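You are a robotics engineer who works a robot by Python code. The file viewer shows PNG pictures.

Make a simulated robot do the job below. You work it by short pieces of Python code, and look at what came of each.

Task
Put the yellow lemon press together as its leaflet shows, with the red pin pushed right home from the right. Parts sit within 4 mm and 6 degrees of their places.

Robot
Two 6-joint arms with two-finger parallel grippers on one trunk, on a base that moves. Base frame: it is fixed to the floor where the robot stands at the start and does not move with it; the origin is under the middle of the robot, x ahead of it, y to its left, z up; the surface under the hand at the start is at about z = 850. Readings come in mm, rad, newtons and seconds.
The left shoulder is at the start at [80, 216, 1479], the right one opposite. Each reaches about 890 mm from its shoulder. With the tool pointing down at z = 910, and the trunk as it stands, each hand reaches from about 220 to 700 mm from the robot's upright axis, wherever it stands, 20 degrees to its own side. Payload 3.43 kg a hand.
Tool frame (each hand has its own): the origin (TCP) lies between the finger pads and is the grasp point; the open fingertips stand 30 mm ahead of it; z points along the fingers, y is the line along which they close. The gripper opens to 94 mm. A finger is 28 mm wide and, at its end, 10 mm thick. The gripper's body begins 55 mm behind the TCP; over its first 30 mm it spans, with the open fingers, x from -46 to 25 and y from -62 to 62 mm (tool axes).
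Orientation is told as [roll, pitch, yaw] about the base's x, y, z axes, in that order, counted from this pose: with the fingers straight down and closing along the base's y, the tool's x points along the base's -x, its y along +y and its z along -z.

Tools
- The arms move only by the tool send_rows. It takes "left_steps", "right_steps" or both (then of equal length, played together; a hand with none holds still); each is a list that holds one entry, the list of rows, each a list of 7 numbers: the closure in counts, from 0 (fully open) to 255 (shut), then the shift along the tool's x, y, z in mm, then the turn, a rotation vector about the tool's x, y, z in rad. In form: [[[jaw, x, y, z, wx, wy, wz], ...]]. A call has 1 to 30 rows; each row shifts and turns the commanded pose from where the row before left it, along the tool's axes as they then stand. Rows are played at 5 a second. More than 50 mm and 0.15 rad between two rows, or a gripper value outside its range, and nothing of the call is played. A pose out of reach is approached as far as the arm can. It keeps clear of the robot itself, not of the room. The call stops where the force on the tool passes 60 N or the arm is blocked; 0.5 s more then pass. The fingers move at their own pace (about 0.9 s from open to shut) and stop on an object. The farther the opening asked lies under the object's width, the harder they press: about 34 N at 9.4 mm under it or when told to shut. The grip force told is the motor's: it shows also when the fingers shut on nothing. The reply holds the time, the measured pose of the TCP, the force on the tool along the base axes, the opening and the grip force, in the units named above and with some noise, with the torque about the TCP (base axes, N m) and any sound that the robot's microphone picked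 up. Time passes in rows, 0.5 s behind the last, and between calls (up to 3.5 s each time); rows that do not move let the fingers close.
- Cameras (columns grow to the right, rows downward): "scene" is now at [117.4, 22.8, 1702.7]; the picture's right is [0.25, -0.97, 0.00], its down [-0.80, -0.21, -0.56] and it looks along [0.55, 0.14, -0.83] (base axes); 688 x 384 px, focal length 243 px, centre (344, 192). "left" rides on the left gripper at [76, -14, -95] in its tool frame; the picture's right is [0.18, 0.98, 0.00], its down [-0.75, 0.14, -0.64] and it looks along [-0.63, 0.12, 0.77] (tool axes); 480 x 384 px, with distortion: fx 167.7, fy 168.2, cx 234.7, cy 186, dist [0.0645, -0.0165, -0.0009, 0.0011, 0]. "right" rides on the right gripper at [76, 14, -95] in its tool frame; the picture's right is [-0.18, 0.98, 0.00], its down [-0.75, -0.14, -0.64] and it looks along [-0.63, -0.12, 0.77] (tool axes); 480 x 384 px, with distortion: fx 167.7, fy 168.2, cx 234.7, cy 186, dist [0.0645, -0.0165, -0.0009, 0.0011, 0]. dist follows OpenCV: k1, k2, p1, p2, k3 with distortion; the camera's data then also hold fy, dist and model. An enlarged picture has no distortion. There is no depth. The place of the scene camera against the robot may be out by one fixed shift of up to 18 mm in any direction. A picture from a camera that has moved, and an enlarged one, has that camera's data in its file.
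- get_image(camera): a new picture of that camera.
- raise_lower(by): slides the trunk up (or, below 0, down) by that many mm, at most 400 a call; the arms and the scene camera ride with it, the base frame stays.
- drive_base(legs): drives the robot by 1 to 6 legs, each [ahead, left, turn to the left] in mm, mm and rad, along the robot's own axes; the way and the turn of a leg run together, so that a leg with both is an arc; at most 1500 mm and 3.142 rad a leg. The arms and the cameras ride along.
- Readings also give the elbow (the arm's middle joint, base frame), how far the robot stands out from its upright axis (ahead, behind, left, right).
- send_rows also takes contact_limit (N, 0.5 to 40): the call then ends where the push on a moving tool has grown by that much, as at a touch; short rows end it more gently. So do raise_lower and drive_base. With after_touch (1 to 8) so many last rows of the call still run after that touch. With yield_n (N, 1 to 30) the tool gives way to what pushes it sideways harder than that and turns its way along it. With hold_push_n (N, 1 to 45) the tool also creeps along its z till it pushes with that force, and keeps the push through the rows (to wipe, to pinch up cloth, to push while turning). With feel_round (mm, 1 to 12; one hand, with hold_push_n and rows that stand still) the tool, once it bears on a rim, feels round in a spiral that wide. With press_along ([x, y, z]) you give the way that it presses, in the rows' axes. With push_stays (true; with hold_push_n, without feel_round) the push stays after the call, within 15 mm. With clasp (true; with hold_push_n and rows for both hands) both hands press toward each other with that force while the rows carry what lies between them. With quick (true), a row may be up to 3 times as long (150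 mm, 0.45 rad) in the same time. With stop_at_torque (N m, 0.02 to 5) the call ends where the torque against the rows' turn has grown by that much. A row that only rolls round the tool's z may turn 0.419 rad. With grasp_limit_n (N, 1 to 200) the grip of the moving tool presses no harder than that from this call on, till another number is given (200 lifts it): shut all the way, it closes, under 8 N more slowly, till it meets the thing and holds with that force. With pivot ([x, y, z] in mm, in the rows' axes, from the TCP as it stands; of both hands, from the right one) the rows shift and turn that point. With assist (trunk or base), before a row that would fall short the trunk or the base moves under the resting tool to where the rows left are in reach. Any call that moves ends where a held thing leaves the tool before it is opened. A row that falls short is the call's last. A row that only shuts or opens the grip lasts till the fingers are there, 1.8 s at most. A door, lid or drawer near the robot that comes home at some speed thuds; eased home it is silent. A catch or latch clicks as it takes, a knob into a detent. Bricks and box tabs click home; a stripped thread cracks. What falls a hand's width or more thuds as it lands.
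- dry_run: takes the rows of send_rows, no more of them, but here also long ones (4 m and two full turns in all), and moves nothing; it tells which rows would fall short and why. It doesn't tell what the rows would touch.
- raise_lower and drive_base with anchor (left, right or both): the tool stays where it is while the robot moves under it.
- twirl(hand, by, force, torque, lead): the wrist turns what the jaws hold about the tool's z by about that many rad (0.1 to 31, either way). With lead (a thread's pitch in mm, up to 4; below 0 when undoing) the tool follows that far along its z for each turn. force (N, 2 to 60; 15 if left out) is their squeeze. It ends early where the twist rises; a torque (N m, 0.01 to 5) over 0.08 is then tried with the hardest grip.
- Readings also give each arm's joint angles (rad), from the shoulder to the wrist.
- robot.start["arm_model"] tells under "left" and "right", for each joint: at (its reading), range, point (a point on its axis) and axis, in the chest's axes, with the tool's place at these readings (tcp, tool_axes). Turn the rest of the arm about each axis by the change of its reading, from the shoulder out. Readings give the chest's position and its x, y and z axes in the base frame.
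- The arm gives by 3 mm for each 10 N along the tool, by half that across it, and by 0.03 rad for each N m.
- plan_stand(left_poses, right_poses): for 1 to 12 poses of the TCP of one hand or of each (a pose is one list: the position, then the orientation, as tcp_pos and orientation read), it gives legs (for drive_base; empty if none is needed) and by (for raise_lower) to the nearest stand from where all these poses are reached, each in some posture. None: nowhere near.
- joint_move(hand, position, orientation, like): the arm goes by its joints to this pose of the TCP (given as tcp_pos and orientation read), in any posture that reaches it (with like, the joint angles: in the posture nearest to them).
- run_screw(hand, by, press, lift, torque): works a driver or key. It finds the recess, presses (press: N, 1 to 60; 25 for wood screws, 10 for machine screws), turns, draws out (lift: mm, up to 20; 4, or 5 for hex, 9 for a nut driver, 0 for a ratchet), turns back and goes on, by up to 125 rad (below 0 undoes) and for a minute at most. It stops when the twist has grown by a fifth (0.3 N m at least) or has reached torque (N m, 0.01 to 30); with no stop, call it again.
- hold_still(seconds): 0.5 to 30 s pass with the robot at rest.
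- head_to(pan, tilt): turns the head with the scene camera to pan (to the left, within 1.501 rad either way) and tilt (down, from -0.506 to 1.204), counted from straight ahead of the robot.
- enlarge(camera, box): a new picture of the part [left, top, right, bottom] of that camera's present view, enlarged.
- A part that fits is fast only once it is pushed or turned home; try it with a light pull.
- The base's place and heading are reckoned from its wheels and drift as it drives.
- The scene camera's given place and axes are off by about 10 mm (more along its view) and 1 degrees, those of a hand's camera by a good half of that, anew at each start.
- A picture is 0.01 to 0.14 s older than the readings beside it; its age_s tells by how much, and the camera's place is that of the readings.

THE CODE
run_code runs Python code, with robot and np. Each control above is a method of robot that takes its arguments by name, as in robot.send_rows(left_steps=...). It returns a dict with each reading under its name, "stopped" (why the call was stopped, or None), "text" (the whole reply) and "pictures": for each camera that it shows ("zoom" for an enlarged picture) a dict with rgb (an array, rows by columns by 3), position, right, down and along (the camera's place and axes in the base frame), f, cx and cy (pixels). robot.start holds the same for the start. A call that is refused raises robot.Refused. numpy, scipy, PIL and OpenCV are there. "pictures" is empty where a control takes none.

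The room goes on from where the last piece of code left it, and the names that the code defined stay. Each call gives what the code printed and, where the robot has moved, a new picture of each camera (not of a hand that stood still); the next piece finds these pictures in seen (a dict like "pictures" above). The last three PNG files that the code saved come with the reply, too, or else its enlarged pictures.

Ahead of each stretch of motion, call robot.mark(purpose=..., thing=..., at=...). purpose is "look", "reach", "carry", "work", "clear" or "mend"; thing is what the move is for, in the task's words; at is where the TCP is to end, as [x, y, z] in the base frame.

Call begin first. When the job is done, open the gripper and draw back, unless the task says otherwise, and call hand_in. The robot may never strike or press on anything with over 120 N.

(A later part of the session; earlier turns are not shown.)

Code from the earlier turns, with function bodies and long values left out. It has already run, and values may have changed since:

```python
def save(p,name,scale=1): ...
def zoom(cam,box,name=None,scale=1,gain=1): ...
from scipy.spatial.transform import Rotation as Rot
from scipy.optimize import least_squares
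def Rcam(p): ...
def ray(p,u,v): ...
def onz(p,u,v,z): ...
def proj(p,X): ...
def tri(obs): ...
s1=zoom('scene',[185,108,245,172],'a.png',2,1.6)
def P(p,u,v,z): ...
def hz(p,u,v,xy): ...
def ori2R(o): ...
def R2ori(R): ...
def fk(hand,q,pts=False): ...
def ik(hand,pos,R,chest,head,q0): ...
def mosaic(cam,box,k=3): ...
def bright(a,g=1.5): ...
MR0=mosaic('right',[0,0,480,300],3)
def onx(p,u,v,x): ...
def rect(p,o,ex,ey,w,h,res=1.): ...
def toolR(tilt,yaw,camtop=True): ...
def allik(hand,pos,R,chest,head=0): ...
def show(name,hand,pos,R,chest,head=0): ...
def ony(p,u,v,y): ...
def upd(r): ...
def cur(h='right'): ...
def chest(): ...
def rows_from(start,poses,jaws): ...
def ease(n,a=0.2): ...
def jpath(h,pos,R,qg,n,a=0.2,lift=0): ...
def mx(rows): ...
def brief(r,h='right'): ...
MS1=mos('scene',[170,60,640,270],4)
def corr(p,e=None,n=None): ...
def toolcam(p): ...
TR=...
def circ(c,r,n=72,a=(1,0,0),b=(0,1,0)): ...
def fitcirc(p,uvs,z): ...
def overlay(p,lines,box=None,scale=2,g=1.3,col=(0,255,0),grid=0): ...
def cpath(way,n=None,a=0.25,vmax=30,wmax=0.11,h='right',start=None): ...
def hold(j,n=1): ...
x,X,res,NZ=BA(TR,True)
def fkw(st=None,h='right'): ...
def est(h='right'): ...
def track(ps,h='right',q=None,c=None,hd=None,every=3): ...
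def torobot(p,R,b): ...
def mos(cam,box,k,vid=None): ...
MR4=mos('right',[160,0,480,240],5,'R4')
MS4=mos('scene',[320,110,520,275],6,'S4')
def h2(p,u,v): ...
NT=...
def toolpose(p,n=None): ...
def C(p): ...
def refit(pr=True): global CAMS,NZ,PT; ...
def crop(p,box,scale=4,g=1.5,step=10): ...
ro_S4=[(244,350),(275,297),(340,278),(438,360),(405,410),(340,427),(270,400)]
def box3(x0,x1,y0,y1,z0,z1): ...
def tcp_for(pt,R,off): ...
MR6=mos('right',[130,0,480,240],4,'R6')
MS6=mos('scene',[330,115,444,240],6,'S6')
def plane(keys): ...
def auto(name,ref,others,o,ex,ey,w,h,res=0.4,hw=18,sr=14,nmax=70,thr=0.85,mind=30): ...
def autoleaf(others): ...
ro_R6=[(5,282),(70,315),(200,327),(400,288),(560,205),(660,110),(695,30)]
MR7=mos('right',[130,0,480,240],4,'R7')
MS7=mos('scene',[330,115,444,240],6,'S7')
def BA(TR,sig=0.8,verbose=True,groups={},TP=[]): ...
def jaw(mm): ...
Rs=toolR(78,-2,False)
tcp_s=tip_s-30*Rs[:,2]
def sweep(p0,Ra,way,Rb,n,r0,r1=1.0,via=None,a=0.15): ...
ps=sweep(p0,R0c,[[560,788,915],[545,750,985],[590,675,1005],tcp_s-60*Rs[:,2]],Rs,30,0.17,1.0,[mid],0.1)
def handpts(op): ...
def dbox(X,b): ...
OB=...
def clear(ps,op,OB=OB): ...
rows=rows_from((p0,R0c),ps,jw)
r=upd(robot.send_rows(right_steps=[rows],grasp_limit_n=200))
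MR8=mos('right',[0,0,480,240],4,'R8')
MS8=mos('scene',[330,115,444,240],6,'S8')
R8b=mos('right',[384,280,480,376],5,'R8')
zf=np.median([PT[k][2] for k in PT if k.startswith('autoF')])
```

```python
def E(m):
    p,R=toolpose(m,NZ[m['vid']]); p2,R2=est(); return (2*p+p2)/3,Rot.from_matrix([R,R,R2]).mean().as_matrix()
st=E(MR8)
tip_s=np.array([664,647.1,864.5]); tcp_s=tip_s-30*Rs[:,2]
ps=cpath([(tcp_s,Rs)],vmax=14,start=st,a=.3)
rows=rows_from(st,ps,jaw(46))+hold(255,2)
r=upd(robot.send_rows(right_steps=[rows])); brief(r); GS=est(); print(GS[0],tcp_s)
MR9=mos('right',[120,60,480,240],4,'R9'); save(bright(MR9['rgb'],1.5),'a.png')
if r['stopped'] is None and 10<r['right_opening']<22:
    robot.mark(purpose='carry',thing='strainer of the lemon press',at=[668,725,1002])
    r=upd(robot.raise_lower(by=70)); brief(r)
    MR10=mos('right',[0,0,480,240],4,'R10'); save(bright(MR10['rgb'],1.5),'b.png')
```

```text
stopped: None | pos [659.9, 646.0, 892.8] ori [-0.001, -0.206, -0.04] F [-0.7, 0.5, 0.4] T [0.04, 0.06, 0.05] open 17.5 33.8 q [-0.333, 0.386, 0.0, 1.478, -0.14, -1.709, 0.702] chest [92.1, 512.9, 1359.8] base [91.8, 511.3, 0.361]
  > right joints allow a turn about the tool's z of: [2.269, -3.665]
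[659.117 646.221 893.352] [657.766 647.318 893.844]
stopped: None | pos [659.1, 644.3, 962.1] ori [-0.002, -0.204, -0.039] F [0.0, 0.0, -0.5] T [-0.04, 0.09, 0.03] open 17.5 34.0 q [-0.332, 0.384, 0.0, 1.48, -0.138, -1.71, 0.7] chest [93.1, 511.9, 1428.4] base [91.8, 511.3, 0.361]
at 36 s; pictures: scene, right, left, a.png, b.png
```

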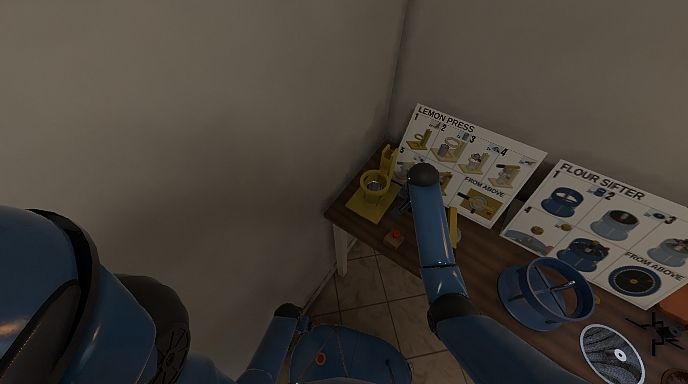

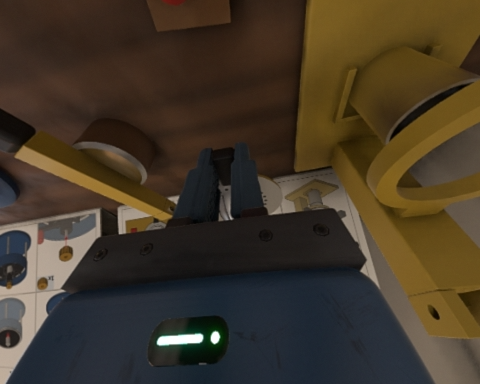

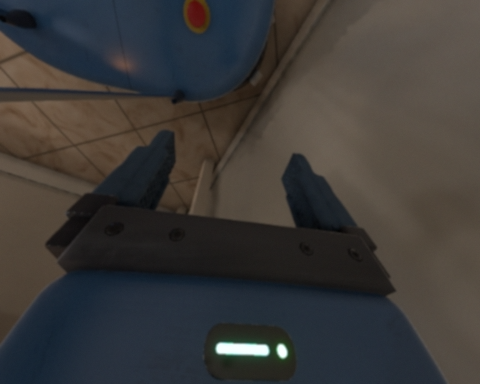

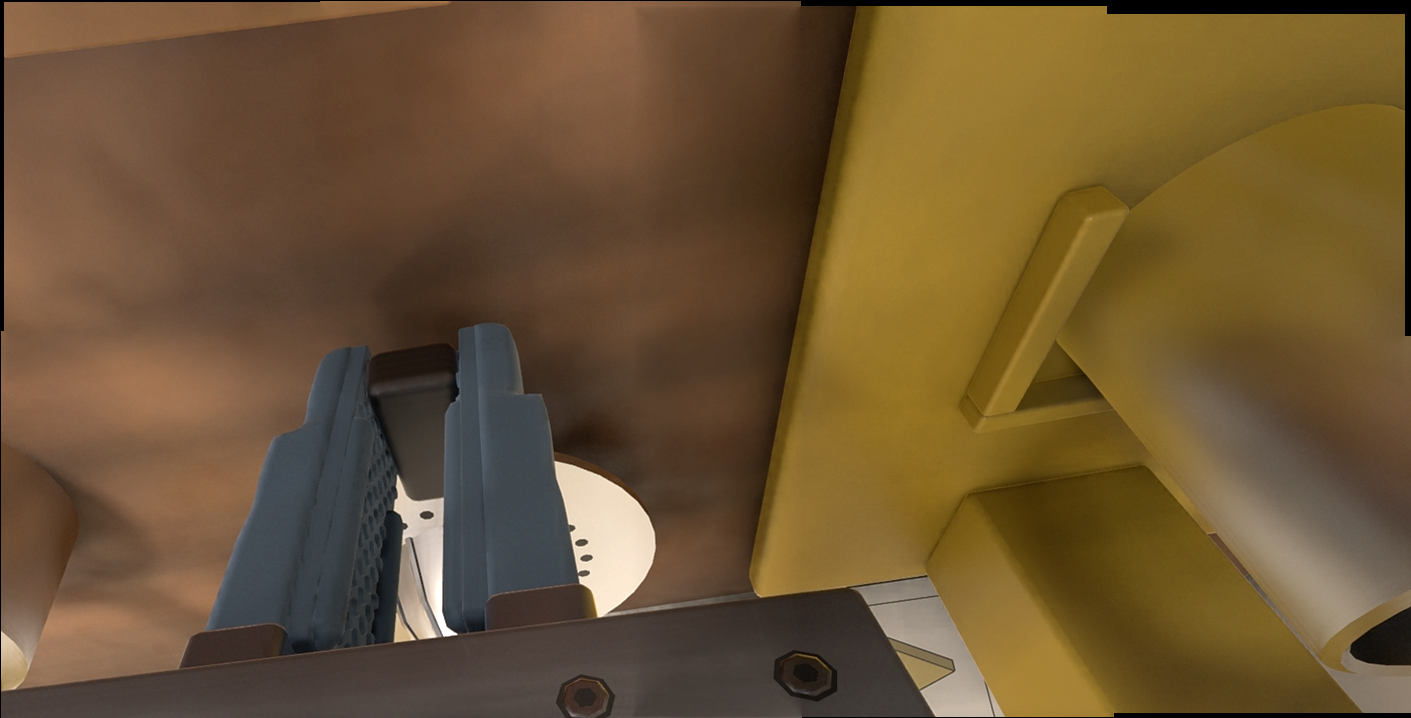

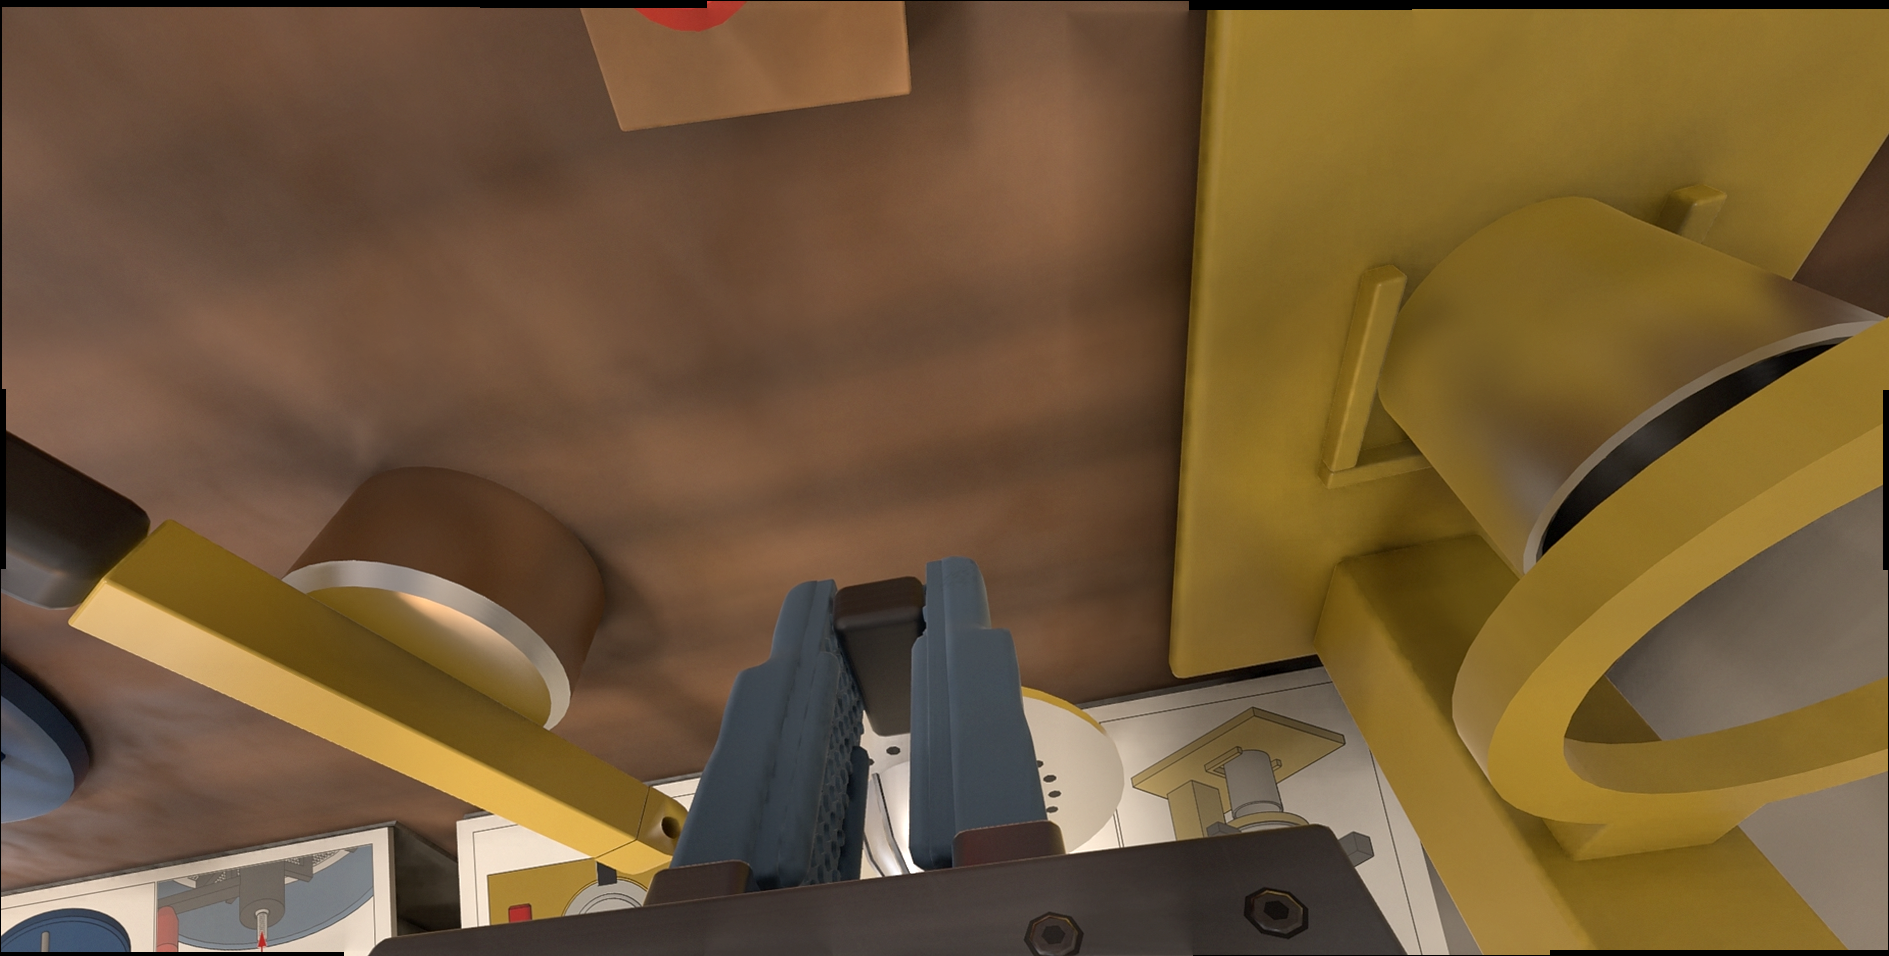

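```python
def add(m,**kw):
    for k,uv in kw.items():
        if k in PT: print(k,(proj(C(m),PT[k])[0]-uv).round(1),end='; ')
        if k[0]=='t' and k[1:].isdigit(): TR[int(k[1:])].append((m,*uv))
        else: NT.setdefault(k,[]).append((m,*uv))
    print()
add(MR9,fenceBR=(977,433),fenceFRo=(1086,216),fenceFRi=(1130,206))
add(MR10,fenceBR=(1329,487),fenceFRo=(1374,283),fenceFRi=(1407,276),blkBL=(910,92),brk=(1577,860),t9=(107,578),t10=(67,623),t11=(637,840),t12=(597,859))
MS10=mos('scene',[325,120,440,245],6,'S10')
refit(False); autoleaf([MS1,MR0,MR4,MR6,MS6,MS7,MS8,MR8,MR10,MS10]); refit(False)
for m,pp in((MR9,[(558,462),(610,477),(645,508),(656,540),(640,583),(610,610)]),(MR10,[(1024,697),(1077,713),(1112,744),(1124,777),(1108,820),(1077,847)])):
    p,R=toolpose(m,NZ[m['vid']]); z=868.1+p[2]-toolpose(MR9,NZ['R9'])[0][2]
    X=np.array([onz(C(m),u,v,z)[:2] for u,v in pp]); c=least_squares(lambda c:np.linalg.norm(X-c,axis=1)-50,[730,645]).x
    print(p,c,R.T@(np.r_[c,z]-p), 'handle end',onz(C(m),*((427,515) if m is MR9 else (893.5,750.5)),z))
for z in(972,973,974): print(z,fitcirc(C(MR6),ro_R6,z),fitcirc(C(MS4),ro_S4,z),fitcirc(C(MR10),[(1486,765),(1530,655),(1700,515),(1880,425),(1520,812),(1600,824),(1800,795)],z))
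```

```text
fenceBR [ 6.4 -2.9]; fenceFRo [ 4.3 -3.2]; fenceFRi [ 8.1 -2.2]; 
fenceBR [ 8.3 -3.7]; fenceFRo [11.5 -4.3]; fenceFRi [10.6 -6.4]; blkBL [ 11.1 -12.4]; brk [ 9.2 -3.7]; t9 [ 0.5 -7.6]; t10 [ 4. -7.]; t11 [ 3.4 -4.2]; t12 [ 1.7 -3.3]; 
right [ 5.955  0.994 -0.462] [-4.724  6.677  3.143] sd [0.205 0.41  1.386] [0.894 0.855 1.237]
scene [-6.129 -9.531  7.754] [ -6.039 -13.73   -4.227] sd [0.949 1.259 1.915] [1.452 1.016 1.262]
rms 0.31397735142827016 sym (array([-0.038, -0.06 ,  0.119,  0.058,  0.279, -0.276,  0.58 , -0.073, -0.221,  0.958, -0.844]), (array([ 13.588, -47.05 ,  29.213]), array([13.81 , 47.05 , 28.255]))) groups,screws [ -2.601   1.654   0.006  23.854 -63.233  39.219  21.475] tp [ 0.639  0.348  0.152  0.355 -0.337  0.067 -0.107  0.251  0.139  0.208 -0.307 -0.082  0.05  -0.058  0.184 -0.648]
 worst t10 S4 [-0.354  2.235]
 worst t10 R0 [1.689 0.758]
 worst t11 S4 [ 0.481 -1.592]
L {'R0': 50, 'R4': 22, 'S1': 76, 'S7': 16, 'S8': 9, 'S10': 18, 'R8': 3, 'R10': 6, 'R6': 3, 'S6': 19}
right [ 5.913  0.932 -0.5  ] [-5.031  6.924  3.27 ] sd [0.202 0.398 1.383] [0.801 0.823 1.228]
scene [-6.342 -9.647  7.76 ] [ -6.067 -13.425  -4.086] sd [0.928 1.204 1.909] [1.39  0.989 1.252]
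rms 0.30892818054146665 sym (array([-0.005, -0.012,  0.167,  0.098,  0.309, -0.255,  0.6  , -0.059, -0.235,  0.993, -0.85 ]), (array([ 13.617, -47.05 ,  29.222]), array([13.852, 47.05 , 28.229]))) groups,screws [ -2.716   1.631   0.006  23.927 -63.252  39.203  21.464] tp [ 0.653  0.338  0.17   0.338 -0.334  0.025 -0.103  0.2    0.182  0.19  -0.265 -0.11   0.063 -0.06   0.195 -0.658]
 worst t10 S4 [-0.385  2.231]
 worst t10 R0 [1.741 0.781]
 worst fenceBR S0 [-1.65  -0.154]
[658.426 647.188 892.756] [729.494 644.385] [-64.582  -0.092  38.672] handle end [700.146 637.589 868.1  ]
[657.808 645.677 962.306] [728.511 642.204] [-64.374  -0.617  38.399] handle end [699.218 635.987 937.65 ]
972 (array([670.4 , 796.85,  53.48]), np.float64(0.44)) (array([667.49, 797.  ,  51.79]), np.float64(0.88)) (array([668.33, 798.61,  54.07]), np.float64(1.71))
973 (array([667.69, 796.28,  52.35]), np.float64(0.43)) (array([666.72, 796.65,  51.7 ]), np.float64(0.88)) (array([666.86, 796.75,  53.29]), np.float64(1.69))
974 (array([664.97, 795.71,  51.22]), np.float64(0.42)) (array([665.95, 796.3 ,  51.62]), np.float64(0.87)) (array([665.39, 794.88,  52.51]), np.float64(1.67))
at 36 s; pictures: 233_zoom.png, 234_zoom.png, 235_zoom.png
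```

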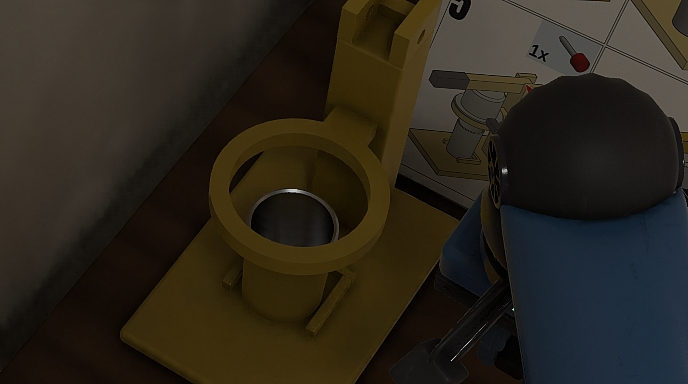

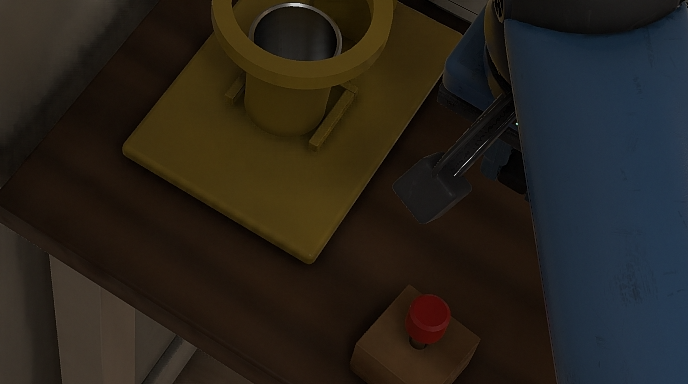

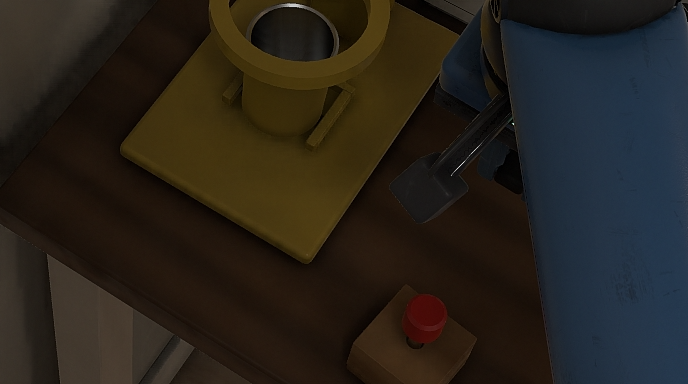

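```python
str_t=np.array([-64.5,-0.3,38.5]); st=E(MR10)
Rg9=toolpose(MR9,NZ['R9'])[1]; yaw9=np.degrees(np.arctan2(-Rg9[0,1],Rg9[1,1])); print(yaw9)
Rsp=Rot.from_euler('z',91-yaw9,degrees=True).as_matrix()@Rg9
RING=np.array([666.6,796.3,973.3])
c0=st[0]+st[1]@str_t
pc=sweep(c0,st[1],[[718,655,985],[682,725,1008],[667,786,1005],[666.6,796.3,995]],Rsp,19,0.05,0.9,None,0.25)
ps=[(c-R@str_t,R) for c,R in pc]
print(clear(ps,18)); print([round(dbox(circ(c,50),OB['col'])) for c,R in pc]); print([round(dbox(circ(c-[0,0,16],40),OB['ring'])) for c,R in pc]); track(ps)
rows=rows_from(st,ps,255); print(mx(rows)); d=robot.dry_run(right_steps=[rows])['text']; print(d)
if d.startswith('every') and mx(rows)[1]<.15:
    r=upd(robot.send_rows(right_steps=[rows])); brief(r)
    MR11=mos('right',[0,0,480,240],4,'R11'); save(bright(MR11['rgb'],1.5),'a.png')
    MS11=mos('scene',[325,120,440,245],6,'S11'); save(overlay(C(MS11),[circ([666.6,796.3,995],50)],None,1.5,1.8),'b.png')
```

```text
-2.1735642238466997
{'ring': 19, 'col': 33, 'pin': 74, 'blk': 74, 'table': 80, 'plate': 90, 'wall': 165, 'lev': 75}
[83, 83, 81, 79, 75, 70, 62, 52, 42, 31, 23, 17, 13, 12, 14, 15, 15, 15, 15]
[72, 69, 64, 59, 53, 48, 39, 29, 19, 16, 18, 18, 18, 17, 16, 15, 10, 6, 5]
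0 [658. 645. 964.] [-0.33  0.38  0.    1.48 -0.14 -1.72  0.7 ] 0.0 elb [ 375.  447. 1107.] wr [ 617.  647. 1165.]
3 [655. 632. 990.] [-0.3   0.36  0.    1.61 -0.09 -1.78  0.42] 0.0 elb [ 371.  436. 1102.] wr [ 615.  623. 1191.]
6 [ 651.  628. 1017.] [-0.27  0.36  0.    1.7  -0.02 -1.86  0.07] 0.0 elb [ 374.  432. 1102.] wr [ 615.  606. 1218.]
9 [ 645.  650. 1031.] [-0.28  0.39  0.    1.69  0.05 -1.88 -0.22] 0.0 elb [ 382.  442. 1108.] wr [ 618.  618. 1232.]
12 [ 650.  682. 1032.] [-0.3   0.47  0.    1.57  0.11 -1.86 -0.52] 0.0 elb [ 399.  459. 1122.] wr [ 636.  643. 1233.]
15 [ 665.  715. 1029.] [-0.31  0.58  0.    1.37  0.16 -1.82 -0.83] 0.0 elb [ 423.  481. 1146.] wr [ 665.  674. 1230.]
18 [ 668.  725. 1020.] [-0.32  0.6   0.    1.31  0.16 -1.77 -0.86] 0.0 elb [ 426.  486. 1151.] wr [ 668.  683. 1220.]
(np.float64(13.3), np.float64(0.112))
every row is in reach
stopped: None | pos [667.0, 725.9, 1019.4] ori [-0.004, -0.209, 1.592] F [0.4, -0.5, -1.9] T [-0.07, 0.01, 0.01] open 17.5 33.9 q [-0.323, 0.599, 0.0, 1.311, 0.166, -1.775, -0.864] chest [93.1, 511.8, 1428.4] base [91.8, 511.3, 0.361]
  > right joints allow a turn about the tool's z of: [3.84, -2.094]
at 40 s; pictures: scene, right, a.png, b.png
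```

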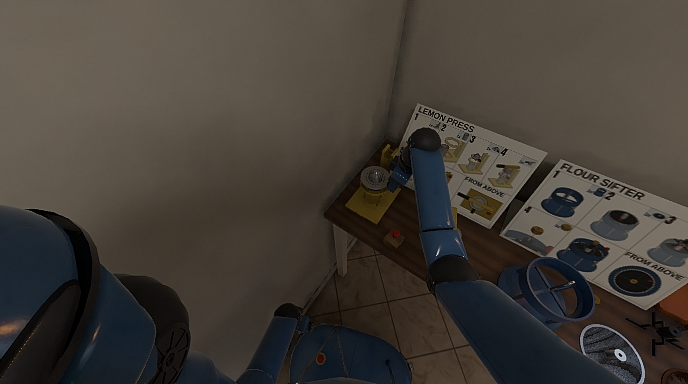

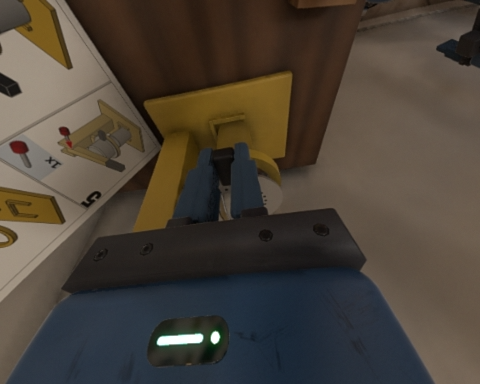

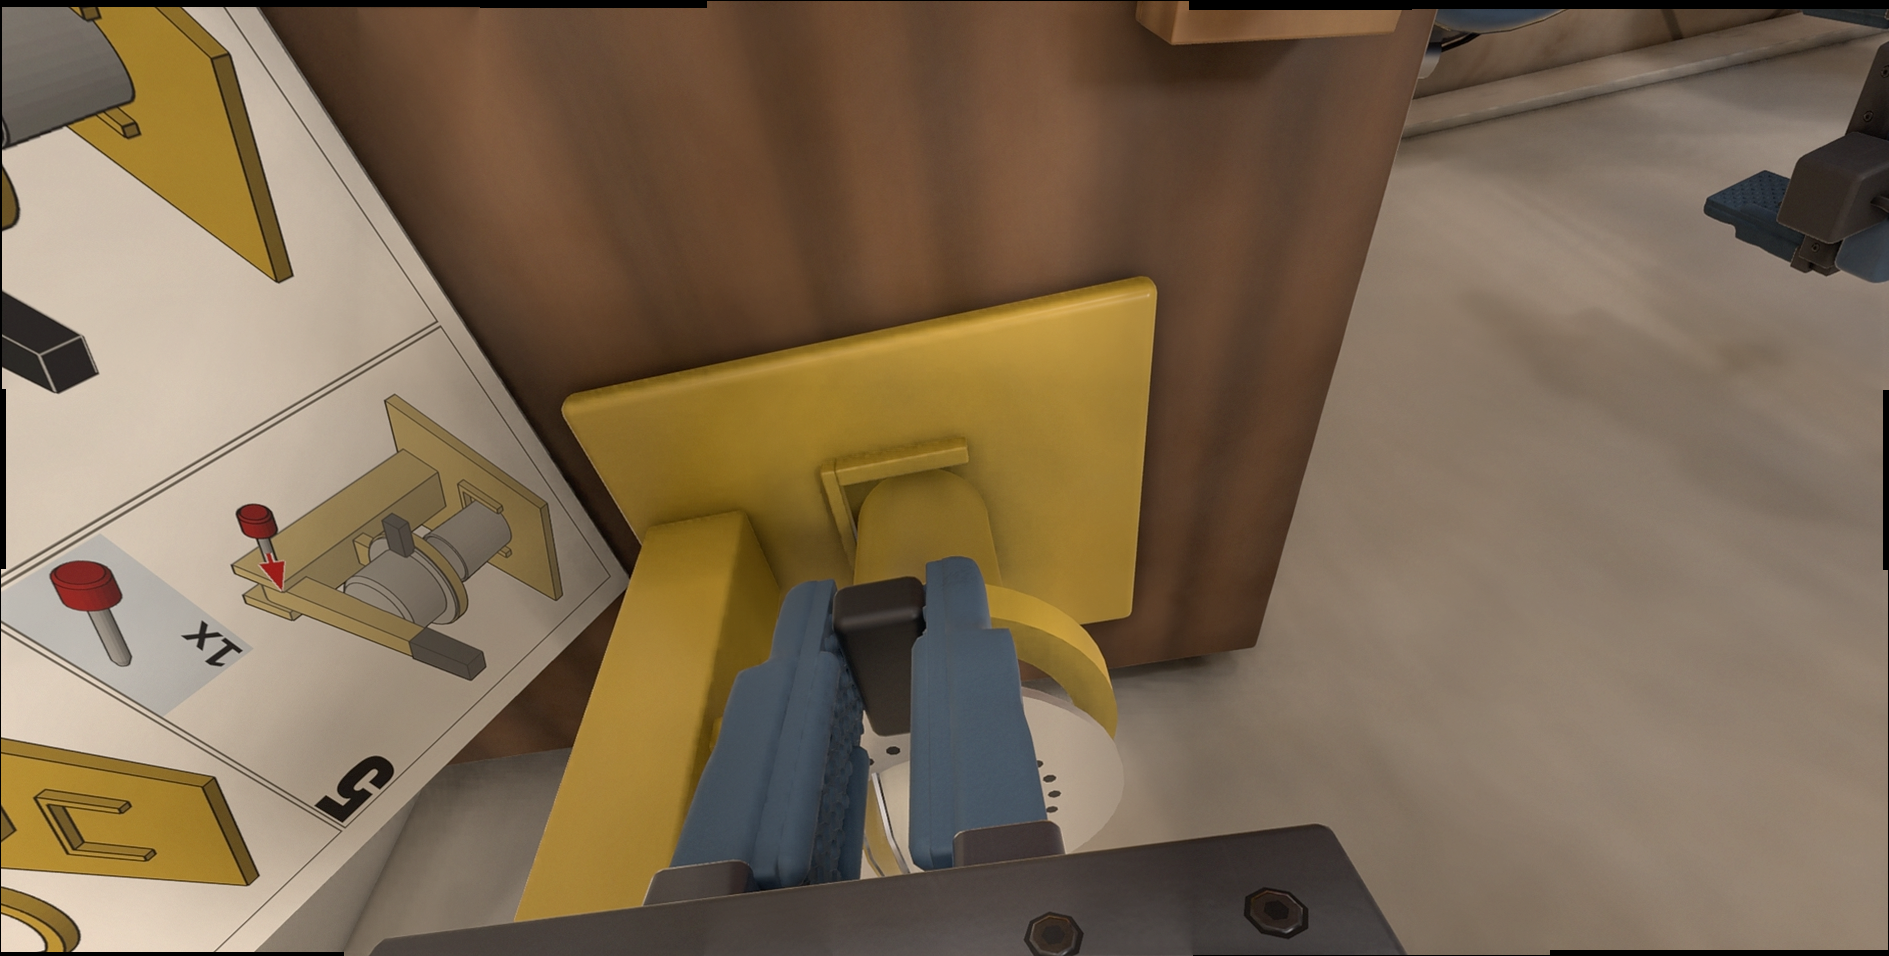

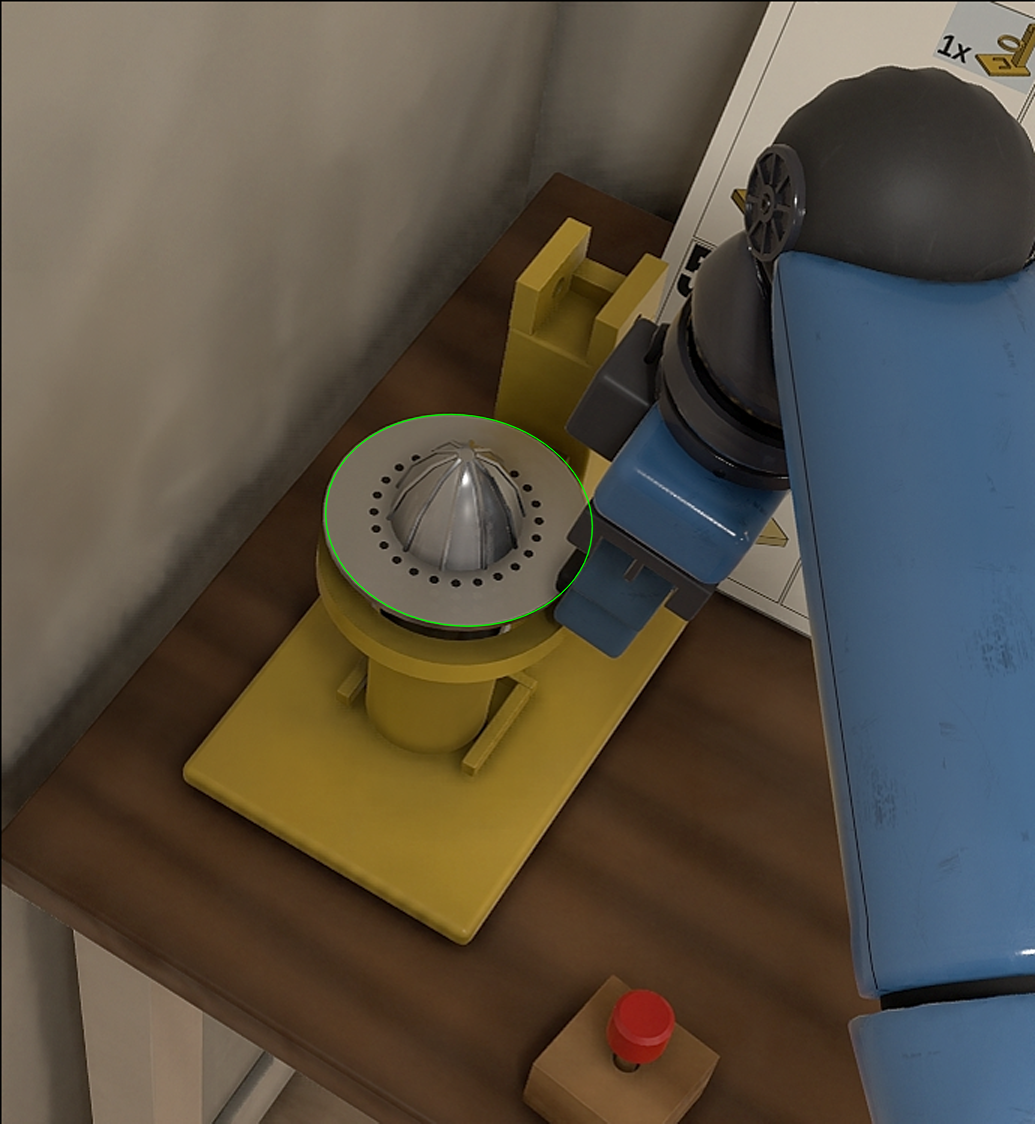

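```python
st=est()
ps=[(st[0]+[0,0,-d],st[1]) for d in(3,7,11,14.5,17,18.5,20,21.5,23)]
r=upd(robot.send_rows(right_steps=[rows_from(st,ps,255)],contact_limit=3.5)); brief(r); p,R=est(); print(p+R@str_t)
MS12=mos('scene',[325,120,440,245],6,'S12'); save(overlay(C(MS12),[circ([666.6,796.3,976.3],50)],[170,130,520,560],2.5,1.8),'b.png')
MR12=mos('right',[160,90,340,230],4,'R12'); save(overlay(C(MR12),[circ([666.6,796.3,976.3],50),circ(RING,52)],None,1.5,1.5),'a.png')
```

```text
stopped: stopped in row 9 (right hand): the force on the tool changed by as much as was asked; the commanded pose now lies on the row's line, as far along as the tool got | pos [666.2, 725.8, 1001.9] ori [-0.002, -0.209, 1.592] F [0.6, -0.6, 0.7] T [-0.02, 0.06, 0.01] open 17.5 33.8 q [-0.323, 0.586, 0.0, 1.272, 0.166, -1.726, -0.873] chest [92.7, 511.7, 1428.4] base [91.8, 511.3, 0.361]
  > right joints allow a turn about the tool's z of: [3.84, -2.094]
  > stopped in row 9 (right hand): the force on the tool changed by as much as was asked; the commanded pose now lies on the row's line, as far along as the tool got
[665.302 796.152 977.239]
at 42 s; pictures: scene, right, b.png, a.png
```

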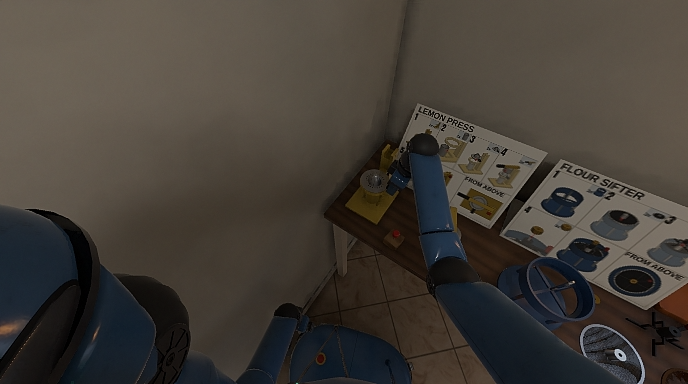

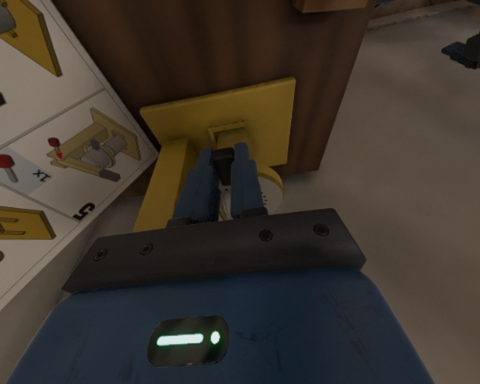

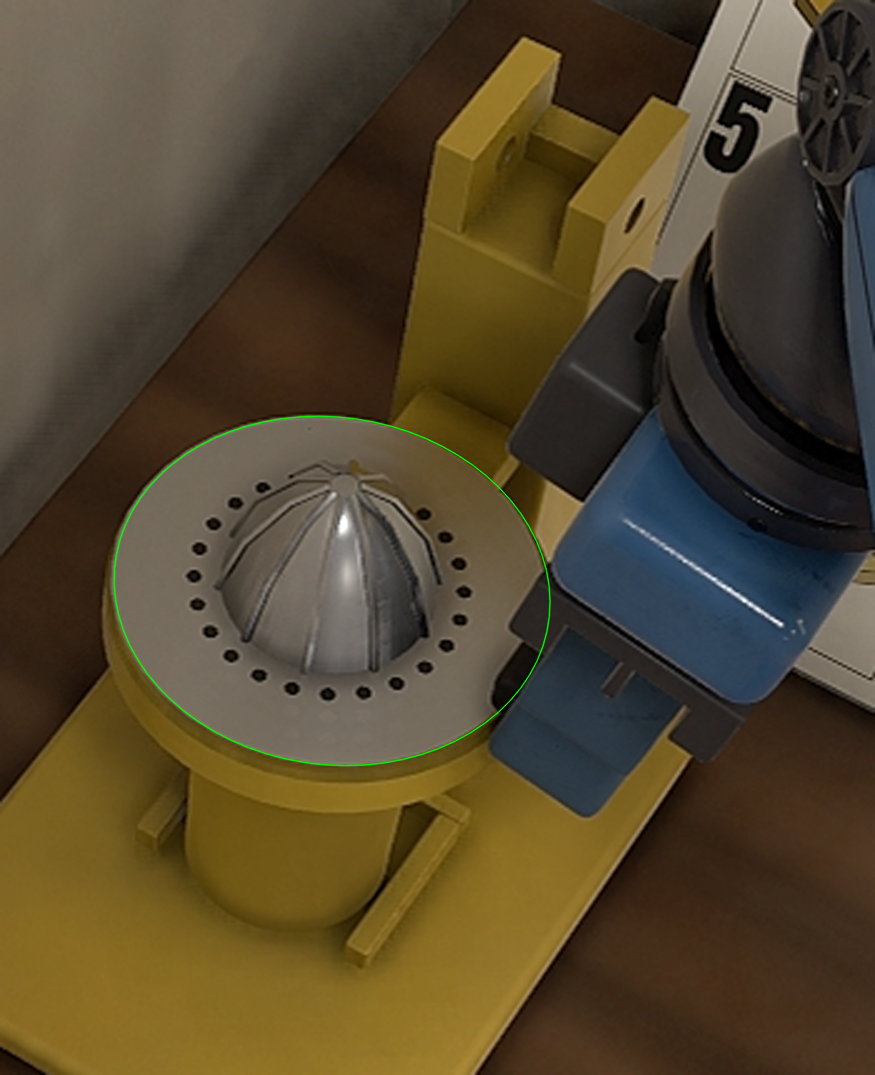

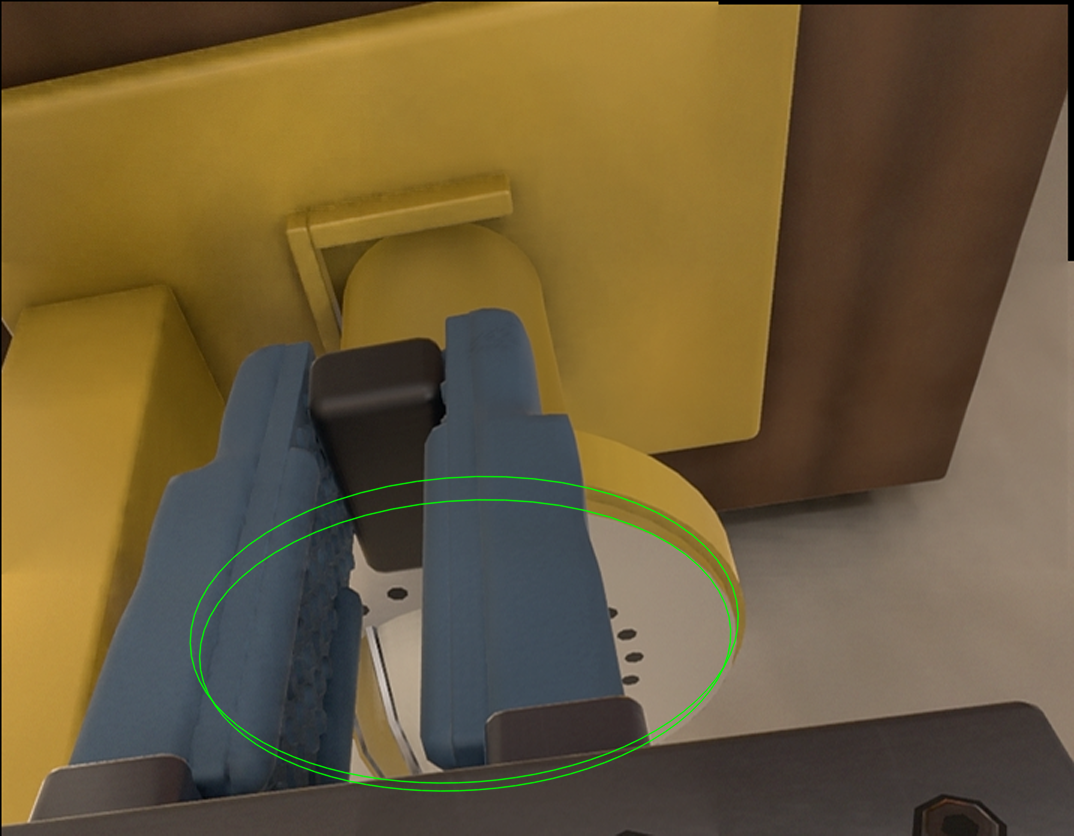

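```python
A=(PT['t9']+PT['t10'])/2;B=(PT['t11']+PT['t12'])/2; dl=(B-A);dl[2]=0;dl/=np.linalg.norm(dl); yl=np.degrees(np.arctan2(dl[1],dl[0])); print(A,B,yl)
print('hole',tri([(C(MR4),1327,264),(C(MR10),671,827),(C(MS4),820,537)]))
print('bar bottom',tri([(C(MR8),174,591),(C(MR10),166,519),(C(MS4),807,773)]),hz(C(MR10),647*2,787*2,PT['t11']),hz(C(MR4),1328*2,330*2,PT['t11']))
print('dome',fitcirc(C(MR4),[(1248,620),(1280,685),(1350,728),(1450,743),(1550,718)],852),fitcirc(C(MR10),[(372,477),(420,466),(500,482),(570,527),(604,590)],852))
Rl=toolR(66,yl,False); tip_l=A+dl*50; tip_l[2]=907.5; tcp_l=tip_l-30*Rl[:,2]
st=est(); pre=tcp_l-25*Rl[:,2]+[0,0,25]
ps=sweep(st[0],st[1],[st[0]+[0,-22,24],[660,610,1025],pre+[5,22,22],pre],Rl,20,0.2,0.95,None,0.25)
print(clear(ps,48)); track(ps)
rows=hold(jaw(44),2)+rows_from(st,ps,jaw(48)); print(mx(rows)); d=robot.dry_run(right_steps=[rows])['text']; print(d)
if d.startswith('every') and mx(rows)[1]<.15:
    robot.mark(purpose='clear',thing='strainer of the lemon press',at=(st[0]+[0,-22,24]).tolist())
    r=upd(robot.send_rows(right_steps=[hold(jaw(48),1)])); brief(r)
    robot.mark(purpose='reach',thing='lever of the lemon press',at=tcp_l.tolist())
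    r=upd(robot.send_rows(right_steps=[rows[2:]])); brief(r)
    MR13=mos('right',[0,0,480,300],4,'R13'); save(bright(MR13['rgb'],1.5),'a.png')
    MS13=mos('scene',[325,120,440,245],6,'S13'); save(overlay(C(MS13),[circ([666.6,796.3,976.3],50)],[170,130,520,560],2.5,1.8),'b.png')
```

```text
[623.799 479.869 921.03 ] [748.416 525.857 921.456] 20.255970984310817
hole (array([755.182, 539.318, 910.126]), [1.4985982088435834, 1.0872451054800325, 2.582568924769261])
bar bottom (array([619.991, 491.67 , 902.54 ]), [0.9350643887697903, 0.7250202742675217, 1.613229853880516]) [743.875 535.127 900.588] [744.449 535.887 900.16 ]
dome (array([675.82, 505.13,  36.64]), np.float64(0.96)) (array([677.25, 504.46,  36.57]), np.float64(0.24))
{'ring': 3, 'col': 21, 'pin': 85, 'blk': 103, 'table': 98, 'plate': 107, 'wall': 166, 'lev': 28}
0 [ 666.  724. 1003.] [-0.32  0.59  0.    1.28  0.17 -1.73 -0.87] 0.0 elb [ 423.  483. 1147.] wr [ 667.  682. 1204.]
3 [ 666.  707. 1025.] [-0.3   0.57  0.    1.38  0.17 -1.82 -0.88] 0.0 elb [ 422.  476. 1143.] wr [ 667.  664. 1225.]
6 [ 664.  661. 1025.] [-0.24  0.45  0.    1.58  0.16 -1.84 -0.73] 0.0 elb [ 401.  444. 1118.] wr [ 651.  613. 1224.]
9 [ 660.  607. 1025.] [-0.16  0.32  0.    1.77  0.14 -1.83 -0.54] 0.0 elb [ 372.  412. 1096.] wr [ 628.  557. 1221.]
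12 [ 658.  554. 1018.] [-0.08  0.2   0.    1.9   0.1  -1.78 -0.37] 0.0 elb [ 343.  384. 1081.] wr [ 607.  507. 1211.]
15 [ 654.  508. 1003.] [-0.01  0.1   0.    1.98  0.06 -1.69 -0.18] 0.0 elb [ 311.  364. 1072.] wr [ 587.  470. 1193.]
18 [650. 491. 984.] [-0.    0.03  0.    1.98 -0.   -1.6   0.01] 0.0 elb [ 289.  355. 1068.] wr [ 572.  462. 1171.]
19 [650. 489. 983.] [ 0.    0.03  0.    1.98 -0.   -1.59  0.  ] 0.0 elb [ 288.  354. 1067.] wr [ 572.  461. 1170.]
(np.float64(18.4), np.float64(0.092))
every row is in reach
stopped: None | pos [666.1, 726.2, 1002.3] ori [-0.002, -0.211, 1.588] F [0.2, -1.3, 0.3] T [-0.02, 0.02, -0.01] open 48.3 0.1 q [-0.325, 0.586, 0.0, 1.272, 0.166, -1.724, -0.871] chest [92.8, 511.8, 1428.4] base [91.8, 511.3, 0.362]
  > right joints allow a turn about the tool's z of: [3.84, -2.094]
stopped: None | pos [651.1, 490.3, 982.5] ori [-0.004, -0.416, 0.354] F [1.2, -0.1, -0.1] T [0.03, -0.02, -0.01] open 48.3 0.0 q [0.0, 0.035, 0.0, 1.977, -0.005, -1.599, 0.003] chest [92.8, 511.7, 1428.4] base [91.8, 511.3, 0.361]
  > right joints allow a turn about the tool's z of: [2.967, -2.967]
at 48 s; pictures: scene, right, a.png, b.png
```

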